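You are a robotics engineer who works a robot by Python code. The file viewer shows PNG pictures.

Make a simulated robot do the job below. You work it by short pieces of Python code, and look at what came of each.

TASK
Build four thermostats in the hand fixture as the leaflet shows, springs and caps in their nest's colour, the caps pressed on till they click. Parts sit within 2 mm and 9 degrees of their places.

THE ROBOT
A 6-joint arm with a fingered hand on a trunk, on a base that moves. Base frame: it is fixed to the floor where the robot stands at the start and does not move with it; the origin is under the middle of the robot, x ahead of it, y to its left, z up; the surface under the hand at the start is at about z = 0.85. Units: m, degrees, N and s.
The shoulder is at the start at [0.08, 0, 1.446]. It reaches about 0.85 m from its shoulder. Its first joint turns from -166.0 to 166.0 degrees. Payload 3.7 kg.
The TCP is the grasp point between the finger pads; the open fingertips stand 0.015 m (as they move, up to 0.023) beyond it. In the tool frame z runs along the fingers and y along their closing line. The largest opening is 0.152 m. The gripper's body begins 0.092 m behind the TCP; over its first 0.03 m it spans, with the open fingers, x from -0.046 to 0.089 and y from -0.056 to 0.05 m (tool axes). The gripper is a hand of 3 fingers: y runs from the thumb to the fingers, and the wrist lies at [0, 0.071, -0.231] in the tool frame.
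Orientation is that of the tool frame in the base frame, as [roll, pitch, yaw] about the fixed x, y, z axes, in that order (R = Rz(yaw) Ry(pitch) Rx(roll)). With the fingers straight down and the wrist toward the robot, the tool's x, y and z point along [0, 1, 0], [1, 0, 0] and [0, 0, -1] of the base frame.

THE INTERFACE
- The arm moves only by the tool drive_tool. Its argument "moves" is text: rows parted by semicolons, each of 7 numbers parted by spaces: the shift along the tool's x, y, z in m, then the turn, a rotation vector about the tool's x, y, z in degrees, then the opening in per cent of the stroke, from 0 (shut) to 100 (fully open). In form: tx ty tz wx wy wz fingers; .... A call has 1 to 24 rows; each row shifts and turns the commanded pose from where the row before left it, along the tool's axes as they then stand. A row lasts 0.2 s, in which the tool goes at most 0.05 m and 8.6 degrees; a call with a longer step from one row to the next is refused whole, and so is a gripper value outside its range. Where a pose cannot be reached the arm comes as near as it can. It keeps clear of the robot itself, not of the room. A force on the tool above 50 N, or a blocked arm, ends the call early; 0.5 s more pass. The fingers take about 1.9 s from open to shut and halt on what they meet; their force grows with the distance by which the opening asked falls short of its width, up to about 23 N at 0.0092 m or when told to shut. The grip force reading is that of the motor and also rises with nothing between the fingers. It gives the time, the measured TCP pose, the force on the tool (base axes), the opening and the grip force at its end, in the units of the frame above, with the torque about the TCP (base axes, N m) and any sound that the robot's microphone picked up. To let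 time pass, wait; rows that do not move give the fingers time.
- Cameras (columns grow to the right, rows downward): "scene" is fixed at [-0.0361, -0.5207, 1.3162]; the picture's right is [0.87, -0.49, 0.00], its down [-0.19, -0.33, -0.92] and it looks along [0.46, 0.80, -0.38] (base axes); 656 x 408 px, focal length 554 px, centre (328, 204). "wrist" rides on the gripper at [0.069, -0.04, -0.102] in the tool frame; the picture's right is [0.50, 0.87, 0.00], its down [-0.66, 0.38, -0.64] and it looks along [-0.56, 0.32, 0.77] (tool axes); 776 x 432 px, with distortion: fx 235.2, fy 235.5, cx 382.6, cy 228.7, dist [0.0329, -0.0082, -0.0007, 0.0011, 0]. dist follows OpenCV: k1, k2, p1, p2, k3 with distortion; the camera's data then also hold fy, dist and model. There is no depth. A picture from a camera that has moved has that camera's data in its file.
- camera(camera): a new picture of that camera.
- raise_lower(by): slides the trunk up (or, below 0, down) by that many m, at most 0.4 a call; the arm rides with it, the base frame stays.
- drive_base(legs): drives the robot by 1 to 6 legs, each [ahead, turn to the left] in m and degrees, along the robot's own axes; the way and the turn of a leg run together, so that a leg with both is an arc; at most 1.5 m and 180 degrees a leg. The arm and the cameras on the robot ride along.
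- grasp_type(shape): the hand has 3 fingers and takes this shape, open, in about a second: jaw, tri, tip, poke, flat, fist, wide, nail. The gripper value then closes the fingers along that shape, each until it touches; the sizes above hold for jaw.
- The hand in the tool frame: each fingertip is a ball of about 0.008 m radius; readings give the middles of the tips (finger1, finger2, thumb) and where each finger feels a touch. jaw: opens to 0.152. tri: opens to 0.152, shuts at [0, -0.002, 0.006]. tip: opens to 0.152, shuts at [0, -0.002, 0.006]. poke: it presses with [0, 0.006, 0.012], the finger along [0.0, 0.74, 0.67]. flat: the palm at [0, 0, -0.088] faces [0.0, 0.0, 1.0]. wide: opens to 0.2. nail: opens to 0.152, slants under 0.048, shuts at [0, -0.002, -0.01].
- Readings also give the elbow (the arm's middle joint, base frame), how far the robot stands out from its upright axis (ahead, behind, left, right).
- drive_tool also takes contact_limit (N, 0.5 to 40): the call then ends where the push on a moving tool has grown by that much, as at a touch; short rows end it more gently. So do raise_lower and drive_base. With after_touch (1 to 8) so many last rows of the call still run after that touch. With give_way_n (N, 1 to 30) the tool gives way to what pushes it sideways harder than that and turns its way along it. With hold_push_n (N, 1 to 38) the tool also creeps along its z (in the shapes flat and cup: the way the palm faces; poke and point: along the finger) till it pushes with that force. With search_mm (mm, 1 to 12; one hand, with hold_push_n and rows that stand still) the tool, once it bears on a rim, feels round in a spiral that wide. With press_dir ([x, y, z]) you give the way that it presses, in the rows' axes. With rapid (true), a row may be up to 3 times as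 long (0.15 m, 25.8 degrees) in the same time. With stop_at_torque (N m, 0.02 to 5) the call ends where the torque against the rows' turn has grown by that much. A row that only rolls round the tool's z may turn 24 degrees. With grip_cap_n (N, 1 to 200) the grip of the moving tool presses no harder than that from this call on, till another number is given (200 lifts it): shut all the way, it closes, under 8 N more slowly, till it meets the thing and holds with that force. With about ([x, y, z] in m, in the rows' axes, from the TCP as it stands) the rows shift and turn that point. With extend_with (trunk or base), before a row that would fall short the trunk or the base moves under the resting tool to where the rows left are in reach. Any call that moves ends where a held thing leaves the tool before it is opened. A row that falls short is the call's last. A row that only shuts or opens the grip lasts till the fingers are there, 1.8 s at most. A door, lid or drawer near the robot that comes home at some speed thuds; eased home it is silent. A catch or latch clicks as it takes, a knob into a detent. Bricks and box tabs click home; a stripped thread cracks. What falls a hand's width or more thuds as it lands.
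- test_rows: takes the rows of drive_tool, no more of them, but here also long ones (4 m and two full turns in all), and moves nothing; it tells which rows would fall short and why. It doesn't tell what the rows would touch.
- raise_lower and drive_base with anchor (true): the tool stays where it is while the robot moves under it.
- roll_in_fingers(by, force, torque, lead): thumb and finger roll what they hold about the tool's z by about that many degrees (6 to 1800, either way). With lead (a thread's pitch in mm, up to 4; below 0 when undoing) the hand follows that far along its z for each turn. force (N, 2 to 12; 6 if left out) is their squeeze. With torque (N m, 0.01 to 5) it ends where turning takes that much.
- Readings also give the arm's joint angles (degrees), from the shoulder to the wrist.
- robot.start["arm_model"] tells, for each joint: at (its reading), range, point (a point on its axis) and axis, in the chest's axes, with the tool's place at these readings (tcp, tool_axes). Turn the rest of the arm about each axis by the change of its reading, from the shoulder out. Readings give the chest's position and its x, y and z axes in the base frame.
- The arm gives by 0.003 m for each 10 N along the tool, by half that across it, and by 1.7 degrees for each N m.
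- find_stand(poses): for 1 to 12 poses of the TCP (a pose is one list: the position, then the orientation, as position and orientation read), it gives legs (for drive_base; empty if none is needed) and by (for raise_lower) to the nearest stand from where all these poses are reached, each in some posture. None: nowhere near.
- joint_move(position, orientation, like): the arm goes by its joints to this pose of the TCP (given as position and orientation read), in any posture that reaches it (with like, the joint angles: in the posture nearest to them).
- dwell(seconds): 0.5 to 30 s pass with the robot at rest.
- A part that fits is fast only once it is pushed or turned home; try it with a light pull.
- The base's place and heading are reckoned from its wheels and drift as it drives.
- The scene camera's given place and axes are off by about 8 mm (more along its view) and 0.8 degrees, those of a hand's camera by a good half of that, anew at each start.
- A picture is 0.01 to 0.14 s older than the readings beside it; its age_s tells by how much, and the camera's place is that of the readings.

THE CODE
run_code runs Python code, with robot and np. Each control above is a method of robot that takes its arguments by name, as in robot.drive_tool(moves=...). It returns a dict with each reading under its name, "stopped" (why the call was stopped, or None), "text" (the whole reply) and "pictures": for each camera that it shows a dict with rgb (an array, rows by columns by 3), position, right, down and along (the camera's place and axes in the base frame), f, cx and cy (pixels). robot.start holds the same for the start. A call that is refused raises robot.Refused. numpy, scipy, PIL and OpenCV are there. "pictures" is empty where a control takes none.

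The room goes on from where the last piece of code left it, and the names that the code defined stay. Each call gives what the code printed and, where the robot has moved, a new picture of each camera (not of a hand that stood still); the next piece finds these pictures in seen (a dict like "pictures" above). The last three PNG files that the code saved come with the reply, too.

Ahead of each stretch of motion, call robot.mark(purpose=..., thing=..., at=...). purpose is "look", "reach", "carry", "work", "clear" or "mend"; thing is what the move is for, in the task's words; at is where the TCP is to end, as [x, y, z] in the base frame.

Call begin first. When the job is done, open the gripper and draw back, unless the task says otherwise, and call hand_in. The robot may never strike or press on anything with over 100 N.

Request:
begin()

```text
The code runs in /workdir/runs/start0.
t: 0.0
position: [0.5297, -0.0809, 0.9234]
orientation: [-179.9, 0.0, 90.0]
contact_force: [-0.2, 0.1, 0.5]
wrist_torque: [0.0, 0.05, 0.0]
grip_width: 0.1519
grip_force: 0.1
shape: jaw
fingertips: [[0.0729, 0.042, 0.0058], [-0.0729, 0.0424, 0.0062], [-0.0004, -0.084, 0.0061]]
joint angles: [8.8, 49.7, 0.0, 25.9, -6.2, -115.2, -9.4]
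elbow: [0.3611, -0.0413, 1.254]
trunk travel left (down, up): [-0.807, 0.033]
robot x, y, heading: [0.0, -0.0003, 0.2]
stands out: [0.657, 0.268, 0.304, 0.304]
chest position: [0.001, 0.0001, 1.4449]
chest axes: [[1.0, 0.0, 0.0], [0.0, 1.0, 0.0], [0.0, 0.0, 1.0]]
at 0 s; pictures: scene, wrist
```

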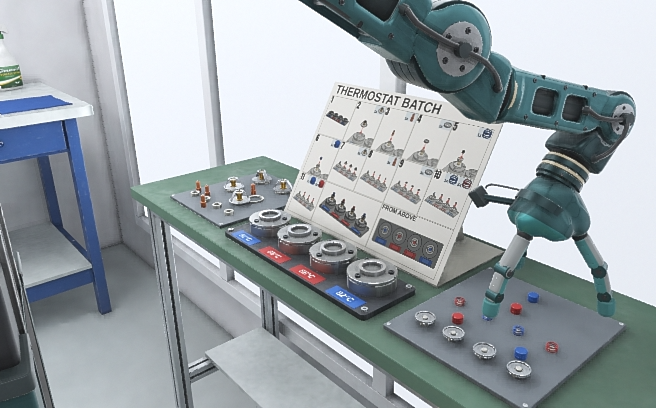

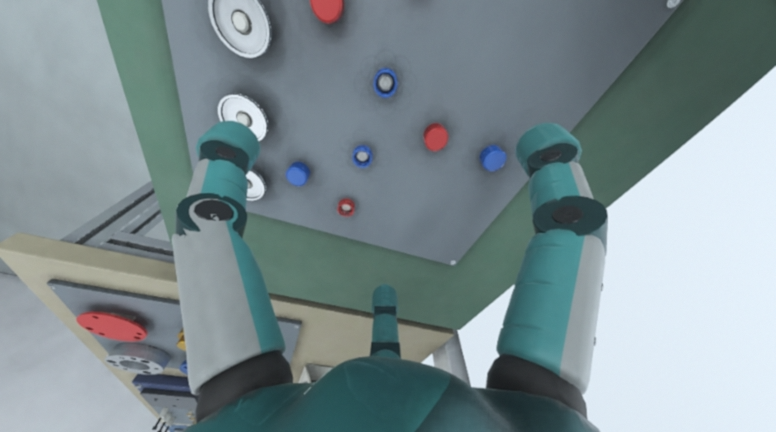

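```python
from PIL import Image
import cv2, os
print(robot.start.keys())
print(robot.start['text'])
print(robot.start['arm_model'])
for k,v in robot.start['pictures'].items():
    print(k,{a:(b if a!='rgb' else b.shape) for a,b in v.items()})
sc=robot.start['pictures']['scene']['rgb']
def crop(img,x0,y0,x1,y1,s,name):
    im=Image.fromarray(img[y0:y1,x0:x1]).resize(((x1-x0)*s,(y1-y0)*s),Image.LANCZOS); im.save(name)
crop(sc,280,75,510,290,5,'leaf.png')
crop(sc,160,160,420,325,5,'fix.png')
crop(sc,380,260,640,408,5,'tray.png')
print(os.getcwd(), os.listdir('.'))
```

```text
dict_keys(['stopped', 'text', 't', 'position', 'orientation', 'contact_force', 'wrist_torque', 'grip_width', 'grip_force', 'shape', 'fingertips', 'joint angles', 'elbow', 'trunk travel left (down, up)', 'robot x, y, heading', 'stands out', 'chest position', 'chest axes', 'pictures', 'arm_model'])
t: 0.0
position: [0.5297, -0.0809, 0.9234]
orientation: [-179.9, 0.0, 90.0]
contact_force: [-0.2, 0.1, 0.5]
wrist_torque: [0.0, 0.05, 0.0]
grip_width: 0.1519
grip_force: 0.1
shape: jaw
fingertips: [[0.0729, 0.042, 0.0058], [-0.0729, 0.0424, 0.0062], [-0.0004, -0.084, 0.0061]]
joint angles: [8.8, 49.7, 0.0, 25.9, -6.2, -115.2, -9.4]
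elbow: [0.3611, -0.0413, 1.254]
trunk travel left (down, up): [-0.807, 0.033]
robot x, y, heading: [0.0, -0.0003, 0.2]
stands out: [0.657, 0.268, 0.304, 0.304]
chest position: [0.001, 0.0001, 1.4449]
chest axes: [[1.0, 0.0, 0.0], [0.0, 1.0, 0.0], [0.0, 0.0, 1.0]]
{'at': [8.79, 49.73, 0.0, 25.9, -6.23, -115.17, -9.42], 'range': [[-164.0, 164.0], [-66.0, 124.0], [0.0, 0.0], [2.0, 147.0], [-164.0, 164.0], [-115.0, 55.0], [-172.0, 172.0]], 'point': [[0.0799, 0.0, 0.0983], [0.0799, 0.0, 0.0001], [0.1571, -0.0119, -0.0661], [0.3597, -0.0432, -0.1938], [0.4313, -0.0543, -0.2485], [0.6016, -0.0806, -0.2927], [0.5566, -0.0806, -0.3463]], 'axis': [[0.0, 0.0, -1.0], [-0.1528, -0.9883, 0.0], [0.0, 0.0, 0.0], [-0.1528, -0.9883, 0.0], [0.9573, -0.148, -0.2482], [-0.1253, -0.9865, 0.1051], [-0.6428, 0.0, -0.7661]], 'slides': [False, False, False, False, False, False, False], 'tcp': [0.5309, -0.0806, -0.5233], 'tool_axes': [[-0.0001, 1.0, 0.0001], [1.0, 0.0001, 0.0], [0.0, 0.0001, -1.0]]}
scene {'position': array([-0.0361, -0.5207,  1.3162]), 'right': array([ 0.869 , -0.4948,  0.    ]), 'down': array([-0.189 , -0.3319, -0.9242]), 'along': array([ 0.4573,  0.8031, -0.3819]), 'f': 554.3, 'cx': 328.0, 'cy': 204.0, 'age_s': 0.089, 'rgb': (408, 656, 3)}
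wrist {'position': array([ 0.4907, -0.0104,  1.0262]), 'right': array([0.8658, 0.5004, 0.002 ]), 'down': array([ 0.3815, -0.6628,  0.6443]), 'along': array([ 0.3237, -0.557 , -0.7648]), 'f': 235.2, 'cx': 382.6, 'cy': 228.7, 'fy': 235.5, 'dist': array([ 0.0329, -0.0082, -0.0007,  0.0011,  0.    ]), 'model': 'radial', 'age_s': 0.093, 'rgb': (432, 776, 3)}
/workdir/runs/start0 ['now.json', '.link', 'tray.png', 'fix.png', 'leaf.png', '.new', '.mark', '.shown', 'printed.txt', 'pics']
at 0 s; pictures: leaf.png, fix.png, tray.png
```

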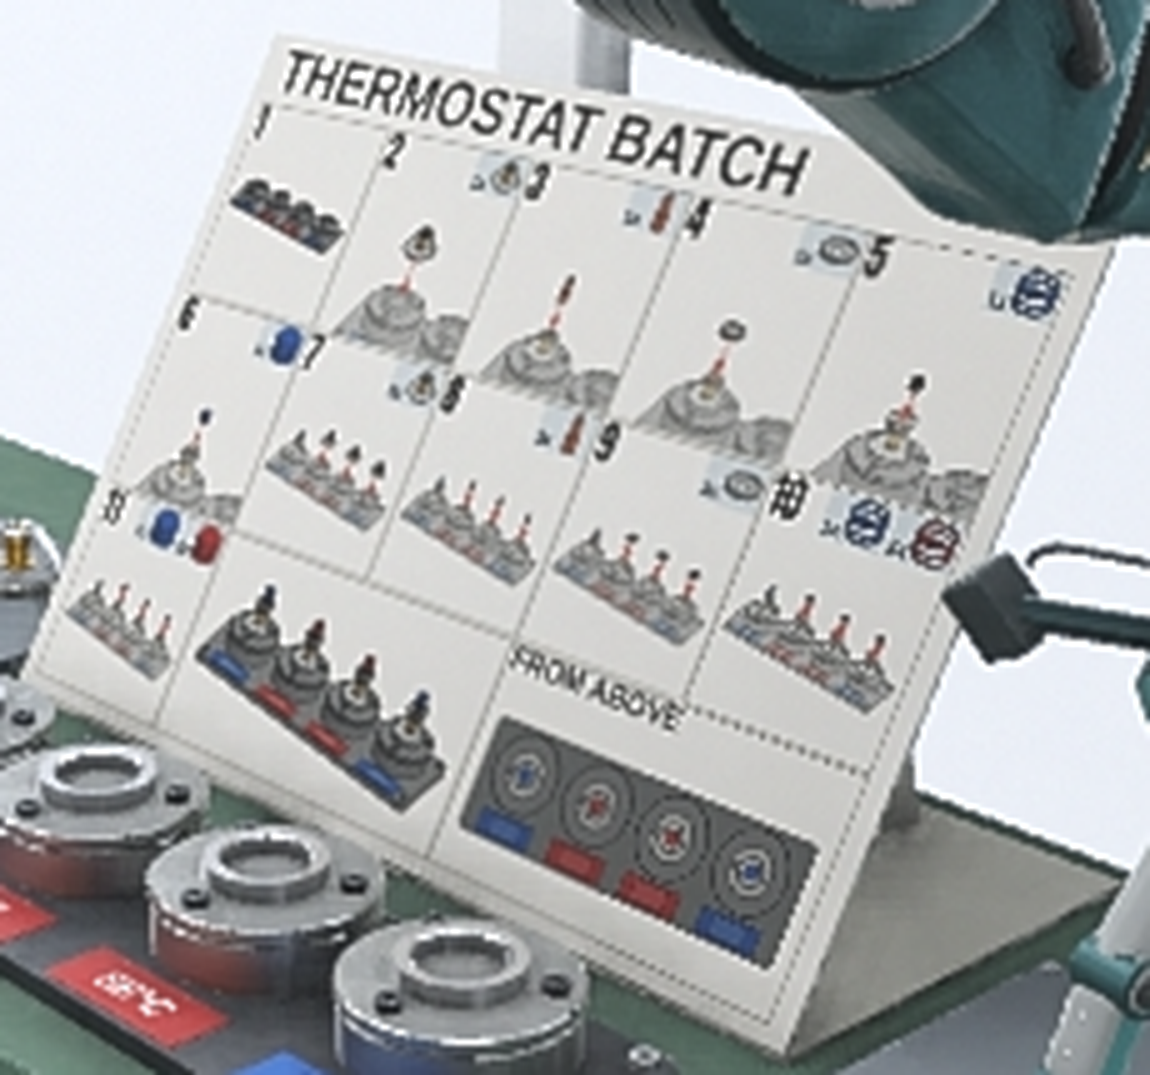

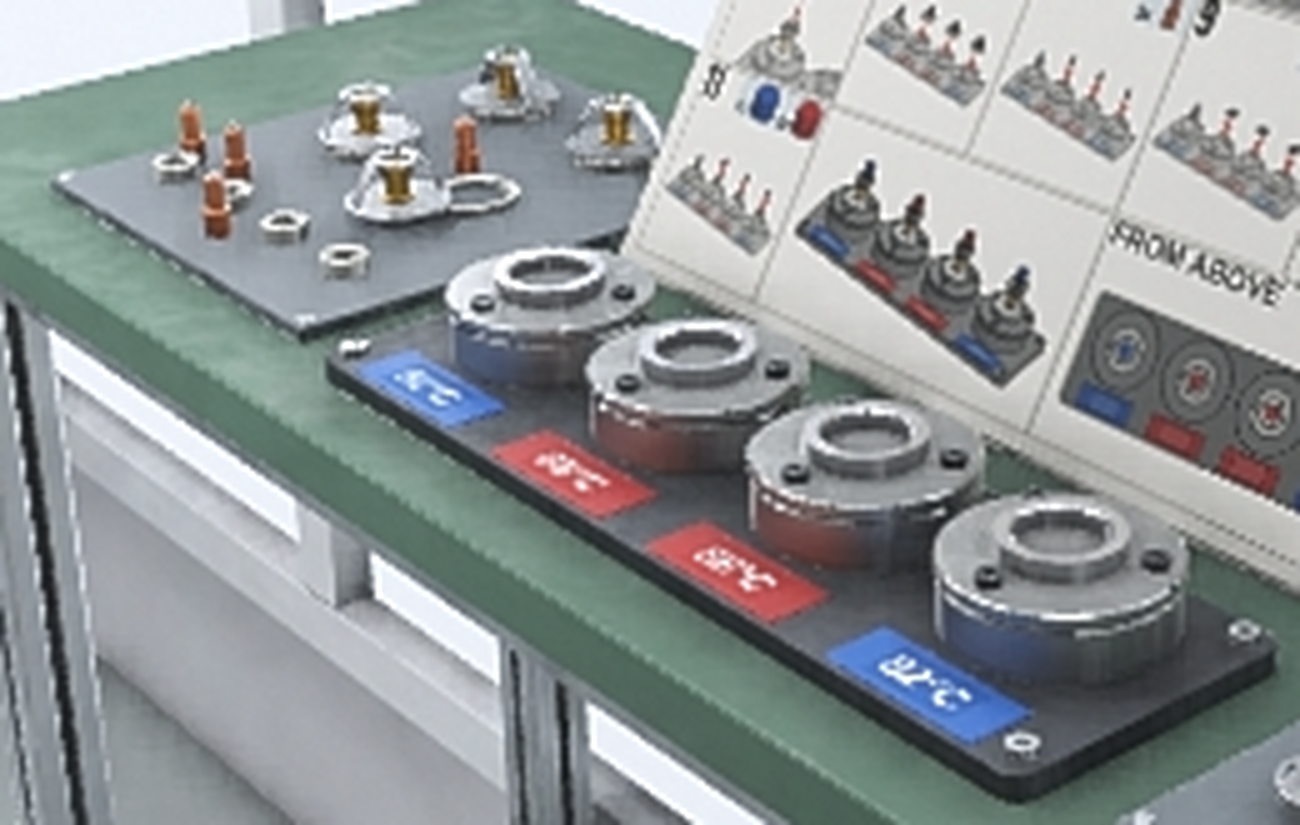

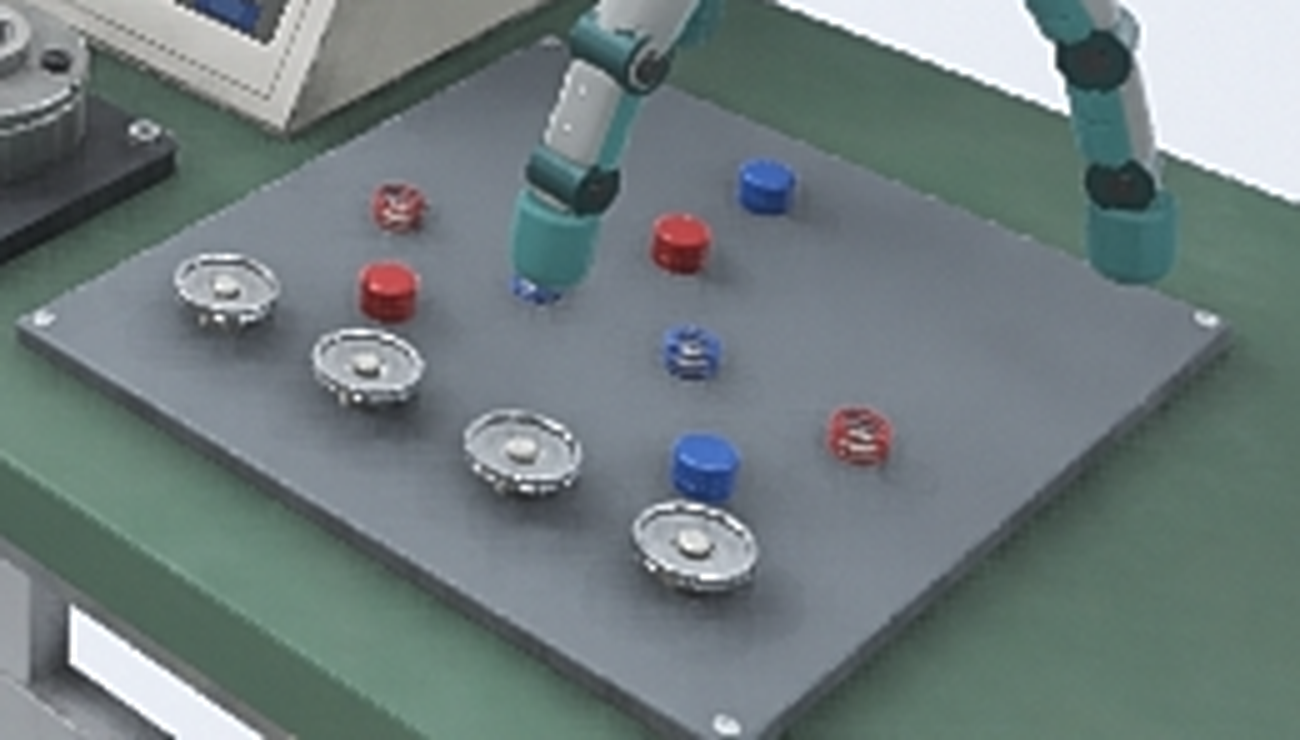

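```python
from scipy.spatial.transform import Rotation as Rot
np.set_printoptions(precision=4, suppress=True, linewidth=160)
def camR(c):
    return np.array([c['right'],c['down'],c['along']]).T
def ray(c,u,v):
    if 'dist' in c:
        K=np.array([[c['f'],0,c['cx']],[0,c.get('fy',c['f']),c['cy']],[0,0,1]])
        p=cv2.undistortPointsIter(np.array([[[u,v]]],float),K,np.array(c['dist']),None,None,(3,50,1e-9))[0,0]
    else:
        p=np.array([(u-c['cx'])/c['f'],(v-c['cy'])/c['f']])
    d=camR(c)@np.array([p[0],p[1],1.0]); return np.array(c['position']),d/np.linalg.norm(d)
def onz(c,u,v,z):
    o,d=ray(c,u,v); return o+d*(z-o[2])/d[2]
def proj(c,P):
    P=np.atleast_2d(np.array(P,float)); q=(P-np.array(c['position']))@camR(c)
    x=q[:,0]/q[:,2]; y=q[:,1]/q[:,2]
    if 'dist' in c:
        k1,k2,p1,p2,k3=c['dist']; r2=x*x+y*y; f=1+k1*r2+k2*r2**2+k3*r2**3
        x,y=x*f+2*p1*x*y+p2*(r2+2*x*x), y*f+p1*(r2+2*y*y)+2*p2*x*y
    return np.stack([c['cx']+c['f']*x,c['cy']+c.get('fy',c['f'])*y],1)
def tri(obs):
    A=np.zeros((3,3));b=np.zeros(3)
    for c,u,v in obs:
        o,d=ray(c,u,v); M=np.eye(3)-np.outer(d,d); A+=M;b+=M@o
    P=np.linalg.solve(A,b)
    return P,[np.round(proj(c,P)[0]-[u,v],1) for c,u,v in obs]
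S0=robot.start['pictures']['scene']; W0=robot.start['pictures']['wrist']
def f5(x,y,x0,y0,s=5): return (x0+(x+.5)/s-.5,y0+(y+.5)/s-.5)
for n,(x,y),w in [('bluecap far',(766,172),(493,158)),('redcap far',(681,230),(436,137)),('bluecap near',(705,452),(297,173)),('red spring',(860,425),(346,207)),('blue spring',(692,345),(362,155)),('disc3',(521,448),(243,118)),('disc2',(366,364),(241,19)),('screw',(1206,318),(453,262)),('screw2',(550,42),(673,2))]:
    u,v=f5(x,y,380,260)
    print(n,tri([(S0,u,v),(W0,*w)]))
for n,(x,y),z in [('nest1',(548,266),.895),('nest2',(697,343),.895),('nest3',(866,428),.895),('nest4',(1062,525),.895),('frameA',(398,203),.86),('frameB',(368,133),.86),('frameC',(510,98),.86),('frameD',(617,148),.86),('cu1',(192,160),.85),('cu2',(236,178),.85),('cu3',(217,232),.85),('cu4',(467,172),.85),('ring1',(175,170),.85),('ring3',(285,228),.85),('ring4',(345,266),.85),('bigring',(480,195),.85),('trayc',(50,182),.85),('trayc',(302,330),.85),('fixc',(1020,800),.845),('fixc',(328,375),.845),('fixc',(1278,668),.845)]:
    print(n,onz(S0,*f5(x,y,160,160),z))
for n,(x,y) in [('leaf br',(785,1060)),('leaf bl',(20,680))]:
    print(n,onz(S0,*f5(x,y,280,75),.845))
crop(sc,165,160,300,230,9,'a.png')
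crop(W0['rgb'],180,0,560,260,3,'b.png')
```

```text
bluecap far (array([ 0.6012, -0.0345,  0.8593]), [array([-2. ,  0.9]), array([1.6, 4.2])])
redcap far (array([ 0.5548, -0.0435,  0.8589]), [array([-2.1,  0.5]), array([1.3, 4.5])])
bluecap near (array([ 0.4792, -0.1208,  0.8579]), [array([-3.4,  0.5]), array([2.6, 5.3])])
red spring (array([ 0.5259, -0.1324,  0.8559]), [array([-3. ,  1.1]), array([1.9, 4.4])])
blue spring (array([ 0.5165, -0.0829,  0.8553]), [array([-2.8,  0.5]), array([1.9, 5. ])])
disc3 (array([ 0.4371, -0.0974,  0.8607]), [array([-2.7, -0.2]), array([3.1, 5.5])])
disc2 (array([ 0.4283, -0.0474,  0.8601]), [array([-2.3, -0.7]), array([3.9, 8.2])])
screw (array([ 0.6614, -0.1442,  0.8499]), [array([-1.7,  1.6]), array([1.5, 2.6])])
screw2 (array([0.6229, 0.0746, 0.8478]), [array([-0.7,  0.1]), array([-0.3,  2.8])])
nest1 [0.3485 0.3824 0.895 ]
nest2 [0.3665 0.2918 0.895 ]
nest3 [0.3853 0.2029 0.895 ]
nest4 [0.4049 0.1138 0.895 ]
frameA [0.3519 0.5539 0.86  ]
frameB [0.3716 0.6429 0.86  ]
frameC [0.4484 0.6544 0.86  ]
frameD [0.4643 0.5675 0.86  ]
cu1 [0.2965 0.6751 0.85  ]
cu2 [0.307  0.6429 0.85  ]
cu3 [0.2793 0.5848 0.85  ]
cu4 [0.4019 0.5975 0.85  ]
ring1 [0.2858 0.6666 0.85  ]
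ring3 [0.3067 0.5745 0.85  ]
ring4 [0.3148 0.5215 0.85  ]
bigring [0.396  0.5682 0.85  ]
trayc [0.2317 0.6801 0.85  ]
trayc [0.2769 0.4683 0.85  ]
fixc [0.3523 0.055  0.845 ]
fixc [0.2749 0.4333 0.845 ]
fixc [0.4644 0.0759 0.845 ]
leaf br [0.5074 0.0748 0.845 ]
leaf bl [0.4262 0.4852 0.845 ]
at 0 s; pictures: a.png, b.png
```

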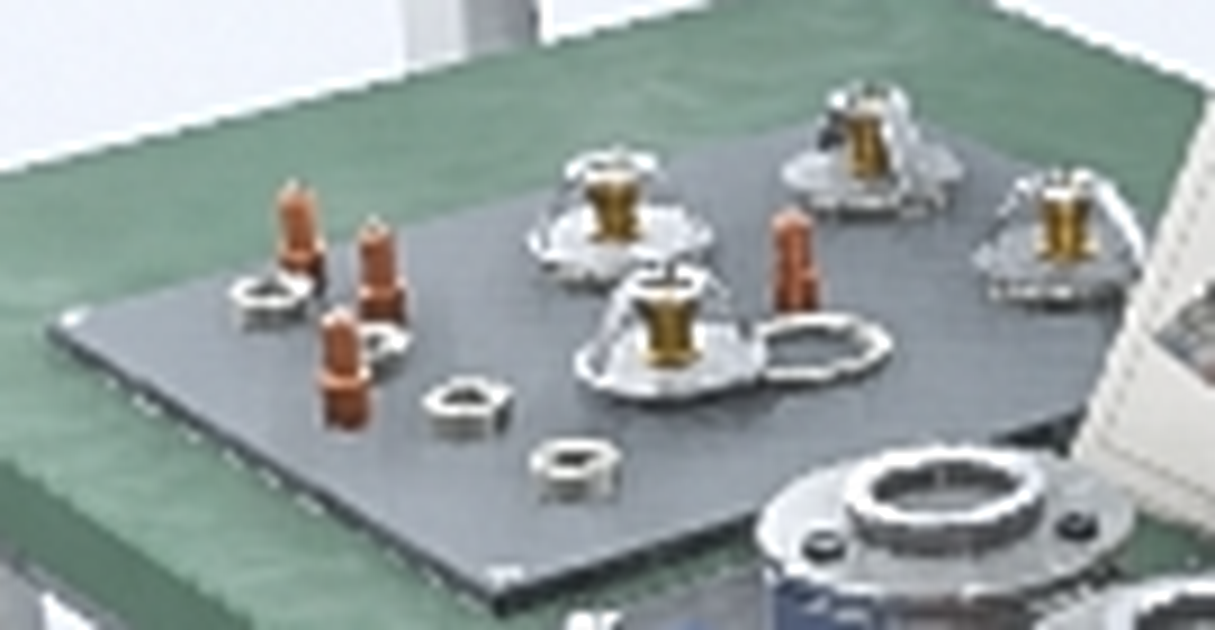

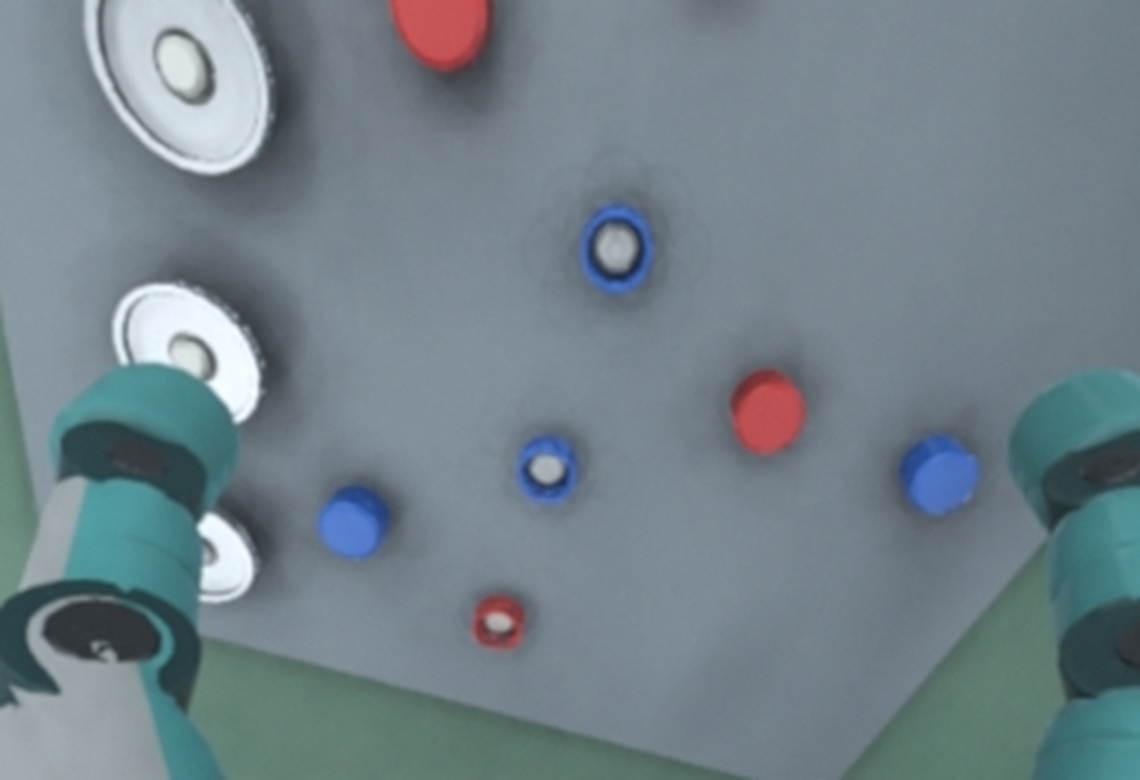

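```python
from scipy.optimize import least_squares
AM=robot.start['arm_model']
q0=np.array(AM['at']); PT=np.array(AM['point']); AX=np.array(AM['axis']); RG=np.array(AM['range'])
T0=np.eye(4); T0[:3,:3]=np.array(AM['tool_axes']).T; T0[:3,3]=AM['tcp']
JI=[0,1,3,4,5,6]
def fk(q,chest=(0.001,0,1.4449),pts=False):
    T=np.eye(4); P=[]
    for i in JI:
        a=AX[i]/np.linalg.norm(AX[i]); R=Rot.from_rotvec(a*np.radians(q[i]-q0[i])).as_matrix()
        P.append(T[:3,:3]@PT[i]+T[:3,3]+chest)
        M=np.eye(4); M[:3,:3]=R; M[:3,3]=PT[i]-R@PT[i]; T=T@M
    T=T@T0; T[:3,3]+=chest
    return (T,np.array(P)) if pts else T
def Rdown(yaw): return Rot.from_euler('xyz',[180,0,yaw],degrees=True).as_matrix()
def ik(p,R,qi,chest):
    def res(x):
        q=np.zeros(7); q[JI]=x; T=fk(q,chest)
        return np.r_[(T[:3,3]-p)*1000,Rot.from_matrix(T[:3,:3]@R.T).as_rotvec()*300]
    x0=np.clip(np.array(qi)[JI],RG[JI,0]+.01,RG[JI,1]-.01)
    s=least_squares(res,x0,bounds=(RG[JI,0],RG[JI,1]))
    q=np.zeros(7); q[JI]=s.x; return q,np.linalg.norm(s.fun)
pts={'capfar':(.60,-.035,.865),'redspr':(.525,-.13,.865),'disc4':(.445,-.15,.865),'disc1':(.42,0,.865),'n4':(.405,.114,.93),'n1':(.35,.38,.93),'n1hi':(.35,.38,1.0),'fA':(.35,.55,.87),'fC':(.45,.655,.87),'fD':(.464,.567,.87),'cu1':(.296,.675,.87)}
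for cz in [1.445,1.33,1.22]:
  for yaw in [90,130,162,200,240,282]:
    out=[]
    for n,p in pts.items():
        q=q0.copy()
        # follow a path
        for t in np.linspace(0.2,1,5):
            q,e=ik(np.array([.53,-.08,.95])*(1-t)+np.array(p)*t,Rdown(90+(yaw-90)*t),q,(0.001,0,cz))
        out.append(f"{n}:{'OK' if e<1 else 'x%d'%e}({q[3]:.0f},{q[4]:.0f},{q[5]:.0f},{q[6]:.0f})")
    print(cz,yaw,' '.join(out))
```

```text
1.445 90 capfar:x62(13,-2,-99,-3) redspr:x22(13,-9,-100,-13) disc4:x9(43,-13,-115,-21) disc1:x44(43,-0,-115,-0) n4:x83(21,11,-115,17) n1:OK(46,31,-113,54) n1hi:x39(2,29,-101,46) fA:x101(13,33,-81,49) fC:x206(13,33,-75,46) fD:x158(13,30,-80,43) cu1:x165(13,37,-72,55)
1.445 130 capfar:x51(13,-24,-92,-34) redspr:x5(13,-29,-91,-43) disc4:OK(62,-33,-109,-59) disc1:x29(64,-24,-115,-40) n4:x84(21,-12,-115,-18) n1:OK(22,9,-114,13) n1hi:x22(2,9,-111,13) fA:x121(13,14,-93,19) fC:x224(13,12,-87,16) fD:x175(13,9,-91,13) cu1:x188(13,19,-86,26)
1.445 162 capfar:x30(13,-37,-80,-57) redspr:OK(44,-39,-88,-75) disc4:OK(74,-40,-94,-86) disc1:OK(81,-37,-110,-69) n4:x62(81,-33,-115,-60) n1:OK(24,-11,-114,-16) n1hi:x22(2,-10,-111,-15) fA:x124(13,-5,-95,-7) fC:x226(13,-7,-88,-9) fD:x175(13,-9,-91,-13) cu1:x195(13,0,-90,0)
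1.445 200 capfar:OK(18,-45,-61,-85) redspr:OK(64,-37,-70,-111) disc4:OK(85,-34,-72,-119) disc1:OK(91,-40,-89,-100) n4:OK(98,-42,-111,-93) n1:OK(46,-32,-112,-54) n1hi:x40(2,-29,-101,-46) fA:x112(13,-25,-88,-36) fC:x212(13,-28,-79,-38) fD:x159(13,-29,-81,-42) cu1:x186(13,-21,-85,-30)
1.445 240 capfar:OK(51,-26,-48,-139) redspr:OK(74,-13,-52,-159) disc4:OK(91,-7,-56,-169) disc1:OK(99,-25,-65,-138) n4:OK(108,-34,-87,-126) n1:OK(66,-40,-97,-91) n1hi:OK(79,-42,-108,-101) fA:x84(13,-41,-70,-64) fC:x185(13,-43,-62,-66) fD:x130(13,-43,-63,-70) cu1:x161(13,-39,-70,-58)
1.445 282 capfar:x68(2,-16,-14,-172) redspr:x131(66,-17,-40,-172) disc4:x147(88,-19,-43,-172) disc1:x61(101,-10,-53,-172) n4:OK(114,-6,-71,-171) n1:OK(82,-30,-76,-130) n1hi:OK(93,-29,-88,-137) fA:x51(13,-46,-46,-95) fC:x155(13,-47,-38,-97) fD:x100(13,-46,-38,-102) cu1:x129(13,-47,-47,-88)
1.33 90 capfar:x22(13,-2,-113,-4) redspr:x18(2,-10,-109,-14) disc4:x68(2,-13,-111,-19) disc1:x103(2,-0,-114,-0) n4:x130(2,12,-115,18) n1:x52(2,30,-107,48) n1hi:x66(2,31,-114,53) fA:x62(13,33,-93,55) fC:x170(13,32,-84,51) fD:x121(13,30,-91,48) cu1:x128(13,36,-82,61)
1.33 130 capfar:x9(13,-25,-106,-39) redspr:x36(2,-30,-99,-46) disc4:x89(2,-32,-100,-49) disc1:x112(2,-21,-109,-32) n4:x130(2,-12,-115,-19) n1:x35(2,9,-115,14) n1hi:x73(2,10,-115,16) fA:x84(13,14,-106,22) fC:x191(13,13,-97,18) fD:x140(13,10,-102,15) cu1:x153(13,19,-97,29)
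1.33 162 capfar:x10(2,-37,-87,-60) redspr:x62(2,-40,-85,-69) disc4:x115(2,-41,-86,-72) disc1:x133(2,-35,-99,-55) n4:x139(2,-28,-114,-45) n1:x35(2,-11,-115,-16) n1hi:x72(2,-11,-115,-19) fA:x88(13,-5,-108,-7) fC:x193(13,-7,-98,-10) fD:x140(13,-10,-102,-15) cu1:x160(13,0,-102,0)
1.33 200 capfar:x45(2,-43,-67,-89) redspr:x97(2,-42,-63,-99) disc4:x150(2,-42,-64,-103) disc1:x166(2,-43,-81,-82) n4:x169(2,-40,-99,-74) n1:x52(2,-30,-106,-49) n1hi:x66(2,-31,-114,-53) fA:x74(13,-26,-100,-41) fC:x177(13,-28,-89,-42) fD:x123(13,-30,-92,-47) cu1:x151(13,-22,-96,-33)
1.33 240 capfar:x75(2,-31,-43,-131) redspr:x122(2,-18,-41,-152) disc4:x174(2,-11,-43,-163) disc1:x201(2,-36,-56,-121) n4:x206(2,-39,-77,-107) n1:x86(2,-40,-88,-80) n1hi:x100(2,-40,-95,-85) fA:x43(13,-39,-82,-72) fC:x147(13,-41,-70,-73) fD:x91(13,-41,-72,-77) cu1:x123(13,-38,-79,-65)
1.33 282 capfar:x112(2,-14,-32,-172) redspr:x175(2,-19,-32,-172) disc4:x224(2,-21,-34,-172) disc1:x221(2,-11,-42,-172) n4:x232(2,-9,-57,-166) n1:x124(2,-36,-64,-117) n1hi:x139(2,-33,-73,-123) fA:x7(13,-40,-58,-106) fC:x113(14,-41,-46,-107) fD:x56(13,-38,-48,-113) cu1:x87(13,-42,-56,-97)
1.22 90 capfar:x24(2,-3,-115,-4) redspr:x60(2,-10,-115,-17) disc4:x114(2,-14,-115,-23) disc1:x160(2,-0,-115,-0) n4:x192(2,13,-115,25) n1:x73(2,32,-115,56) n1hi:x92(2,33,-115,62) fA:x39(13,34,-103,61) fC:x149(13,33,-93,56) fD:x100(13,31,-101,53) cu1:x106(13,36,-91,66)
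1.22 130 capfar:x13(2,-26,-112,-41) redspr:x65(2,-31,-111,-52) disc4:x121(2,-33,-113,-57) disc1:x155(2,-24,-115,-40) n4:x192(2,-14,-115,-26) n1:x98(2,10,-115,17) n1hi:x138(2,11,-115,20) fA:x63(10,15,-115,24) fC:x171(13,13,-107,20) fD:x120(13,10,-113,16) cu1:x133(13,20,-107,32)
1.22 162 capfar:x37(2,-37,-99,-68) redspr:x92(2,-39,-97,-78) disc4:x148(2,-40,-99,-82) disc1:x169(2,-36,-112,-64) n4:x177(2,-31,-115,-57) n1:x96(2,-12,-115,-20) n1hi:x136(2,-13,-115,-24) fA:x67(7,-5,-115,-8) fC:x174(13,-7,-108,-11) fD:x120(13,-11,-113,-16) cu1:x141(13,0,-112,0)
1.22 200 capfar:x73(2,-40,-78,-98) redspr:x127(2,-38,-76,-110) disc4:x184(2,-36,-78,-115) disc1:x203(2,-41,-94,-93) n4:x194(2,-41,-110,-85) n1:x73(2,-32,-115,-56) n1hi:x91(2,-33,-115,-63) fA:x52(13,-28,-110,-46) fC:x157(13,-28,-98,-47) fD:x102(13,-31,-101,-52) cu1:x130(13,-23,-106,-37)
1.22 240 capfar:x104(2,-24,-57,-140) redspr:x153(2,-14,-58,-158) disc4:x207(2,-8,-61,-168) disc1:x238(2,-29,-73,-134) n4:x231(2,-36,-90,-119) n1:x105(2,-40,-99,-88) n1hi:x109(2,-41,-105,-94) fA:x19(13,-39,-92,-79) fC:x124(13,-40,-79,-79) fD:x67(13,-40,-82,-84) cu1:x101(13,-38,-88,-70)
1.22 282 capfar:x143(2,-12,-49,-172) redspr:x210(2,-15,-52,-172) disc4:x265(2,-16,-56,-172) disc1:x259(2,-9,-63,-172) n4:x255(2,-7,-74,-169) n1:x143(2,-32,-77,-126) n1hi:x146(2,-31,-84,-131) fA:x16(2,-38,-63,-110) fC:x88(13,-36,-55,-114) fD:x31(13,-34,-58,-121) cu1:x63(13,-39,-65,-104)
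at 0 s; pictures: none, as the robot has not moved
```

```python
for n,(u,v),z in [('edge L corner',(131,187),.842),('edge mid',(260,272),.842),('edge R',(470,407),.842),('back L',(264,157),.842),('back R',(655,310),.842)]:
    print(n,onz(S0,u,v,z))
crop(sc,0,150,420,408,3,'a.png')
def pose(p,yaw): return list(map(float,p))+[180,0,float(yaw)]
import itertools
for yl,yn,yr in [(280,240,210),(270,230,200)]:
    P=[pose((.45,.655,.87),yl),pose((.464,.567,.87),yl),pose((.296,.675,.87),yl),pose((.35,.38,.92),yn),pose((.405,.114,.92),yn),pose((.385,.2,1.0),yn),pose((.60,-.035,.86),yr),pose((.525,-.13,.86),yr),pose((.445,-.15,.86),yr)]
    try:
        r=robot.find_stand(poses=P); print(r['text'] if isinstance(r,dict) else r)
    except Exception as e: print(e)
```

```text
edge L corner [0.1708 0.806  0.842 ]
edge mid [0.2775 0.2674 0.842 ]
edge R [ 0.3659 -0.1555  0.842 ]
back L [0.5466 0.8672 0.842 ]
back R [ 0.7566 -0.1406  0.842 ]
legs: None
by: None
legs: None
by: None
at 0 s; pictures: scene, wrist, a.png
```

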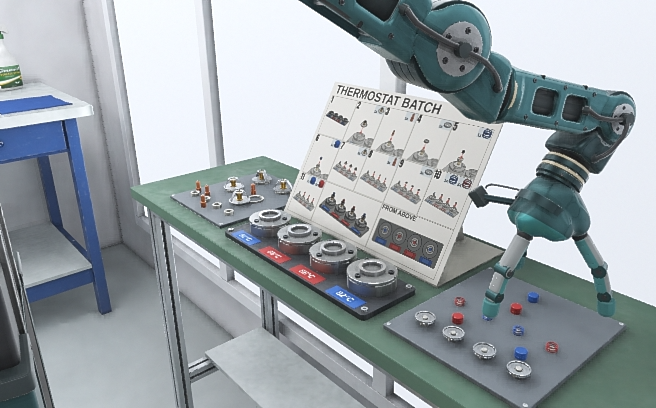

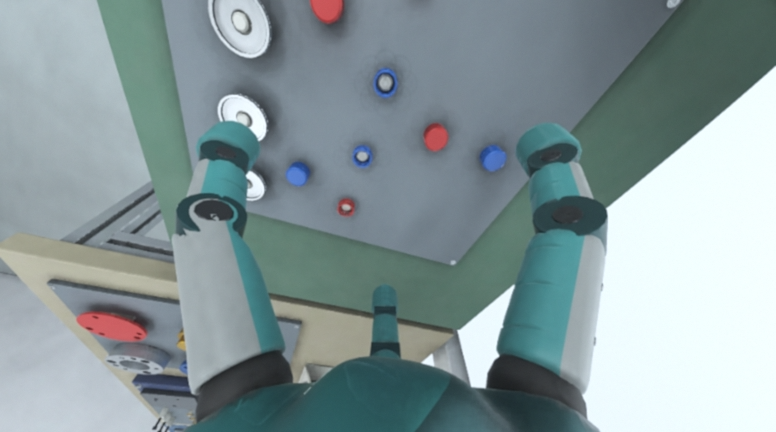

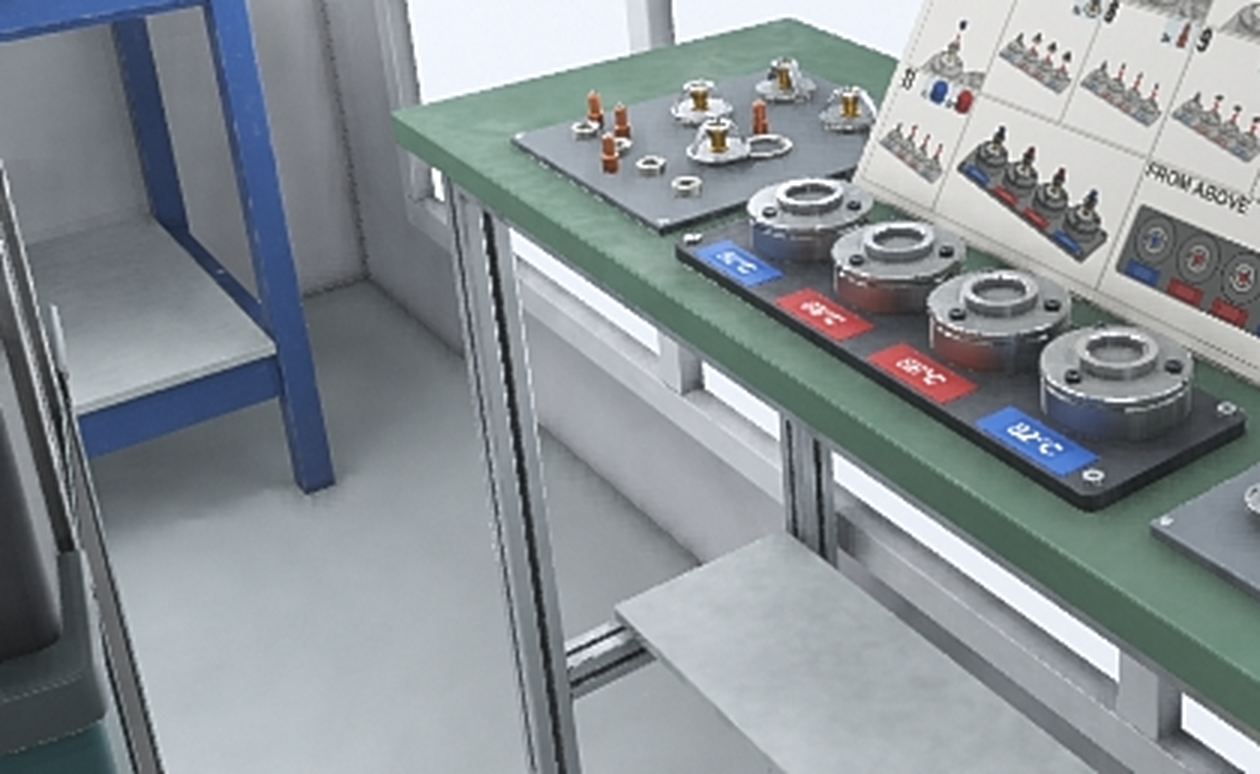

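```python
print(np.linalg.norm(PT[3]-PT[1]),np.linalg.norm(PT[5]-PT[3]))
def ikb(p,R,chest,head=0.0,qi=None):
    # chest: position in base frame, head: heading deg
    Rh=Rot.from_euler('z',head,degrees=True).as_matrix()
    pl=Rh.T@(np.array(p)-np.array(chest)); Rl=Rh.T@R
    if qi is None:
        az=np.degrees(np.arctan2(pl[1],pl[0]-.08)); yw=np.degrees(np.arctan2(Rl[1,0],Rl[0,0]))
        rel=(yw-az-90+180)%360-180
        qi=[-az,25,0,75,-25*np.sign(rel),-75,-rel]
    return ik(pl,Rl,qi,np.zeros(3))
nb=np.array([.980,.199,0]); tb=np.array([-.199,.980,0])
def B(a,s,z): return a*nb+s*tb+np.array([0,0,z])
pts={'capfar':(.581,-.154,.858),'redspr':(.489,-.234,.858),'disc4':(.406,-.236,.86),'disc1':(.41,-.085,.86),'n4':(.42,.031,.92),'n3':(.42,.122,.90),'n3hi':(.42,.122,1.0),'n1':(.418,.305,.92),'fA':(.455,.473,.87),'fC':(.569,.552,.865),'fD':(.568,.463,.865),'cu1':(.425,.603,.87)}
for a0,s0 in [(0,.19),(.04,.19)]:
 for cz in [1.40,1.35,1.30]:
  for rel in [200,225,250]:
    ch=B(a0,s0,cz); sh=ch+.08*nb; out=[]
    for n,p in pts.items():
        P=B(*p); az=np.degrees(np.arctan2(*(P-sh)[[1,0]]))
        q,e=ikb(P,Rdown(az+rel),ch,11.5)
        out.append(f"{n}:{'' if e<1 else 'X%d'%e}({q[1]:.0f},{q[3]:.0f},{q[5]:.0f},{q[6]:.0f})")
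    print(a0,s0,cz,rel,' '.join(out))
for n,(u,v),z in [('front leg top',(160,217),.81)]:
    P=onz(S0,u,v,z); print(n,P@nb,P@tb)
o,d=ray(S0,205.5,352.5)
for s in [.66,.68,.7,.72]:
    t=(s-o@tb)/(d@tb); P=o+t*d; print('shelf corner',P@nb,s,P[2])
```

```text
0.34314936980854277 0.2639992045442562
0 0.19 1.4 200 capfar:X47(55,13,-61,-84) redspr:X34(55,13,-62,-84) disc4:(47,28,-71,-90) disc1:(19,78,-89,-103) n4:(12,103,-103,-113) n3:(7,105,-102,-111) n3hi:X9(13,119,-115,-125) n1:(9,107,-104,-113) fA:(27,68,-87,-102) fC:X45(56,13,-61,-84) fD:X9(54,13,-64,-84) cu1:(46,33,-73,-92)
0 0.19 1.4 225 capfar:X28(54,13,-45,-105) redspr:X15(54,13,-46,-105) disc4:(36,49,-62,-119) disc1:(14,86,-76,-126) n4:(7,109,-90,-134) n3:(2,111,-88,-131) n3hi:(10,126,-106,-143) n1:(5,113,-91,-134) fA:(22,77,-74,-126) fC:X26(55,13,-46,-106) fD:(44,36,-57,-116) cu1:(36,51,-64,-121)
0 0.19 1.4 250 capfar:X15(54,13,-31,-138) redspr:X1(53,13,-32,-138) disc4:(32,58,-53,-151) disc1:(11,90,-65,-154) n4:(4,113,-80,-158) n3:(-1,115,-77,-157) n3hi:(7,130,-99,-163) n1:(1,116,-81,-158) fA:(18,82,-64,-154) fC:X13(55,13,-32,-139) fD:(37,48,-50,-150) cu1:(32,60,-55,-152)
0 0.19 1.35 200 capfar:X29(60,13,-65,-88) redspr:X15(59,13,-67,-88) disc4:(42,49,-83,-101) disc1:(20,88,-97,-110) n4:(15,110,-111,-120) n3:(9,113,-110,-118) n3hi:X40(15,123,-115,-131) n1:(12,114,-112,-121) fA:(28,78,-95,-109) fC:X27(60,13,-66,-88) fD:(49,35,-78,-97) cu1:(42,51,-84,-102)
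0 0.19 1.35 225 capfar:X9(59,13,-50,-110) redspr:(51,29,-58,-117) disc4:(35,62,-72,-126) disc1:(16,95,-85,-132) n4:(11,116,-99,-139) n3:(5,119,-97,-137) n3hi:X2(16,130,-115,-150) n1:(8,120,-100,-139) fA:(23,86,-83,-132) fC:X7(60,13,-51,-111) fD:(40,53,-69,-124) cu1:(36,64,-74,-127)
0 0.19 1.35 250 capfar:(52,29,-45,-147) redspr:(44,45,-53,-151) disc4:(31,69,-64,-155) disc1:(13,100,-75,-157) n4:(8,120,-91,-161) n3:(2,123,-88,-160) n3hi:(14,135,-110,-166) n1:(5,124,-92,-161) fA:(20,91,-74,-157) fC:(51,32,-47,-149) fD:(36,62,-61,-154) cu1:(32,71,-66,-155)
0 0.19 1.3 200 capfar:X13(64,13,-70,-92) redspr:(63,16,-73,-93) disc4:(42,61,-92,-108) disc1:(23,95,-105,-116) n4:X13(18,115,-115,-127) n3:X9(13,119,-115,-125) n3hi:X71(18,126,-115,-136) n1:X18(15,119,-115,-127) fA:(30,86,-102,-115) fC:X12(65,13,-71,-92) fD:(47,50,-88,-105) cu1:(42,62,-93,-109)
0 0.19 1.3 225 capfar:(55,33,-64,-121) redspr:(48,47,-70,-126) disc4:(36,72,-81,-132) disc1:(18,103,-93,-137) n4:(16,122,-108,-145) n3:(10,126,-106,-143) n3hi:X37(18,133,-115,-153) n1:(13,126,-109,-146) fA:(25,94,-91,-136) fC:(55,35,-65,-122) fD:(41,64,-78,-130) cu1:(37,73,-83,-132)
0 0.19 1.3 250 capfar:(48,47,-59,-153) redspr:(43,57,-64,-155) disc4:(33,78,-73,-158) disc1:(15,107,-85,-160) n4:(13,126,-101,-164) n3:(7,130,-99,-163) n3hi:X21(18,137,-115,-169) n1:(11,130,-103,-164) fA:(22,99,-83,-160) fC:(48,48,-60,-154) fD:(37,71,-71,-157) cu1:(33,79,-75,-158)
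0.04 0.19 1.4 200 capfar:X24(54,13,-62,-84) redspr:X14(54,13,-63,-84) disc4:(38,47,-78,-96) disc1:(14,86,-92,-104) n4:(6,110,-105,-113) n3:(0,113,-104,-110) n3hi:X19(6,127,-115,-125) n1:(3,114,-106,-114) fA:(21,78,-90,-104) fC:X22(55,13,-63,-84) fD:(41,41,-76,-95) cu1:(37,50,-80,-98)
0.04 0.19 1.4 225 capfar:X4(53,13,-47,-105) redspr:(46,29,-54,-112) disc4:(31,60,-67,-122) disc1:(9,93,-78,-127) n4:(2,116,-92,-134) n3:(-4,118,-89,-131) n3hi:(4,133,-109,-144) n1:(-1,120,-92,-133) fA:(16,86,-77,-127) fC:X2(54,13,-48,-106) fD:(33,56,-66,-121) cu1:(30,62,-68,-123)
0.04 0.19 1.4 250 capfar:(44,35,-42,-146) redspr:(39,44,-47,-148) disc4:(27,67,-57,-152) disc1:(6,97,-67,-154) n4:(-1,120,-81,-158) n3:(-8,122,-77,-156) n3hi:(1,137,-101,-163) n1:(-5,123,-82,-158) fA:(13,90,-67,-155) fC:(43,37,-44,-147) fD:(29,64,-56,-152) cu1:(27,69,-59,-153)
0.04 0.19 1.35 200 capfar:X5(59,13,-68,-88) redspr:(52,29,-74,-94) disc4:(36,61,-87,-104) disc1:(15,95,-100,-111) n4:(10,117,-113,-121) n3:(3,121,-112,-118) n3hi:X51(8,132,-115,-131) n1:(7,122,-114,-122) fA:(22,87,-98,-111) fC:X3(59,13,-68,-89) fD:(39,57,-86,-103) cu1:(36,63,-89,-105)
0.04 0.19 1.35 225 capfar:(45,42,-64,-121) redspr:(41,50,-67,-123) disc4:(30,71,-76,-128) disc1:(11,102,-87,-132) n4:(6,123,-101,-140) n3:(-1,126,-99,-137) n3hi:X13(9,138,-115,-150) n1:(3,127,-102,-140) fA:(17,95,-86,-133) fC:(46,43,-65,-122) fD:(33,68,-75,-128) cu1:(31,73,-78,-129)
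0.04 0.19 1.35 250 capfar:(40,53,-56,-152) redspr:(37,59,-59,-153) disc4:(27,77,-67,-156) disc1:(8,106,-77,-157) n4:(3,127,-92,-161) n3:(-4,130,-89,-159) n3hi:(9,143,-113,-167) n1:(-1,131,-93,-161) fA:(14,99,-76,-158) fC:(40,54,-57,-153) fD:(29,74,-67,-156) cu1:(27,79,-69,-156)
0.04 0.19 1.3 200 capfar:(53,38,-82,-100) redspr:(48,47,-86,-103) disc4:(37,70,-95,-110) disc1:(18,103,-107,-118) n4:X24(12,123,-115,-127) n3:X19(6,127,-115,-125) n3hi:X82(10,136,-115,-137) n1:X29(9,127,-115,-128) fA:(25,94,-105,-117) fC:(53,39,-83,-101) fD:(39,66,-94,-110) cu1:(37,71,-97,-111)
0.04 0.19 1.3 225 capfar:(44,55,-74,-128) redspr:(41,61,-76,-129) disc4:(32,80,-84,-133) disc1:(14,109,-96,-138) n4:(11,129,-111,-146) n3:(4,133,-109,-144) n3hi:X49(11,141,-115,-154) n1:(8,133,-112,-146) fA:(20,102,-94,-138) fC:(45,56,-75,-128) fD:(34,77,-84,-133) cu1:(32,81,-86,-134)
0.04 0.19 1.3 250 capfar:(40,63,-67,-156) redspr:(37,69,-69,-156) disc4:(29,85,-77,-158) disc1:(11,114,-87,-160) n4:(8,133,-104,-164) n3:(1,137,-101,-163) n3hi:X33(11,146,-115,-169) n1:(6,137,-105,-164) fA:(17,106,-86,-160) fC:(41,64,-68,-156) fD:(31,82,-76,-158) cu1:(29,87,-78,-159)
front leg top 0.3298659553495397 0.6115455169343587
shelf corner 0.43042807527682586 0.66 0.3583042103540043
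shelf corner 0.4402195695106824 0.68 0.34183281391088904
shelf corner 0.45001106374453903 0.7 0.3253614174677739
shelf corner 0.4598025579783956 0.72 0.30889002102465857
at 0 s; pictures: none, as the robot has not moved
```

```python
def grab(cam,n=1):
    ps=[robot.camera(camera=cam) for _ in range(n)]
    c=dict(ps[0]['pictures'][cam]); c['rgb']=np.mean([p['pictures'][cam]['rgb'] for p in ps],0).round().astype(np.uint8)
    return c,ps
SA,ps=grab('scene',12)
print(ps[0]['text'], ps[0].keys())
print(np.std([p['pictures']['scene']['rgb'] for p in ps],0).mean())
cs=np.array([f5(*p,280,75) for p in [(20,678),(785,1060),(1118,246),(277,35)]])
def leafpts(x):
    a,s1,s2,L,tilt,ang=x; n=np.array([np.cos(ang),np.sin(ang),0]); t=np.array([-n[1],n[0],0]); up=n*np.sin(tilt)+np.array([0,0,np.cos(tilt)])
    bl=a*n+s1*t+[0,0,.845]; br=a*n+s2*t+[0,0,.845]
    return np.array([bl,br,br+L*up,bl+L*up])
s=least_squares(lambda x:(proj(SA,leafpts(x))-cs).ravel(),[.51,.39,-.03,.3,.4,.2]); print(s.x,np.degrees(s.x[4:]),s.fun); LP=leafpts(s.x); print(LP)
def rect(c,LP,W=1500):
    H=int(W*np.linalg.norm(LP[3]-LP[0])/np.linalg.norm(LP[1]-LP[0]))
    u,v=np.meshgrid(np.linspace(0,1,W),np.linspace(0,1,H))
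    P=LP[3]+u.reshape(-1,1)*(LP[2]-LP[3])+v.reshape(-1,1)*(LP[0]-LP[3])
    m=proj(c,P).reshape(H,W,2).astype(np.float32)
    return cv2.remap(c['rgb'],m[...,0],m[...,1],cv2.INTER_LANCZOS4)
Image.fromarray(rect(SA,LP)).save('a.png')
o,d1=ray(SA,163,230); o,d2=ray(SA,269,310)
for i in [.04,.05,.06,.07]:
    P1=o+d1*(.325+i-o@nb)/(d1@nb); P2=o+d2*(.708-i-o@nb)/(d2@nb); print(i,P1@tb,P2@tb)
```

```text
taken dict_keys(['stopped', 'text', 'taken', 'pictures'])
0.7318372509250196
[ 0.5098  0.4092 -0.0145  0.289   0.5011  0.1736] [28.7135  9.9455] [ 1.0569 -1.0157 -0.9198  0.703   0.9542 -2.1207 -1.1101  2.9171]
[[0.4315 0.4911 0.845 ]
 [0.5047 0.0738 0.845 ]
 [0.6414 0.0978 1.0985]
 [0.5683 0.5151 1.0985]]
0.04 0.686958701939115 0.6929551375084885
0.05 0.7105711459331427 0.6781340564775049
0.06 0.7341835899271705 0.6633129754465213
0.07 0.757796033921198 0.6484918944155379
at 0 s; pictures: a.png
```

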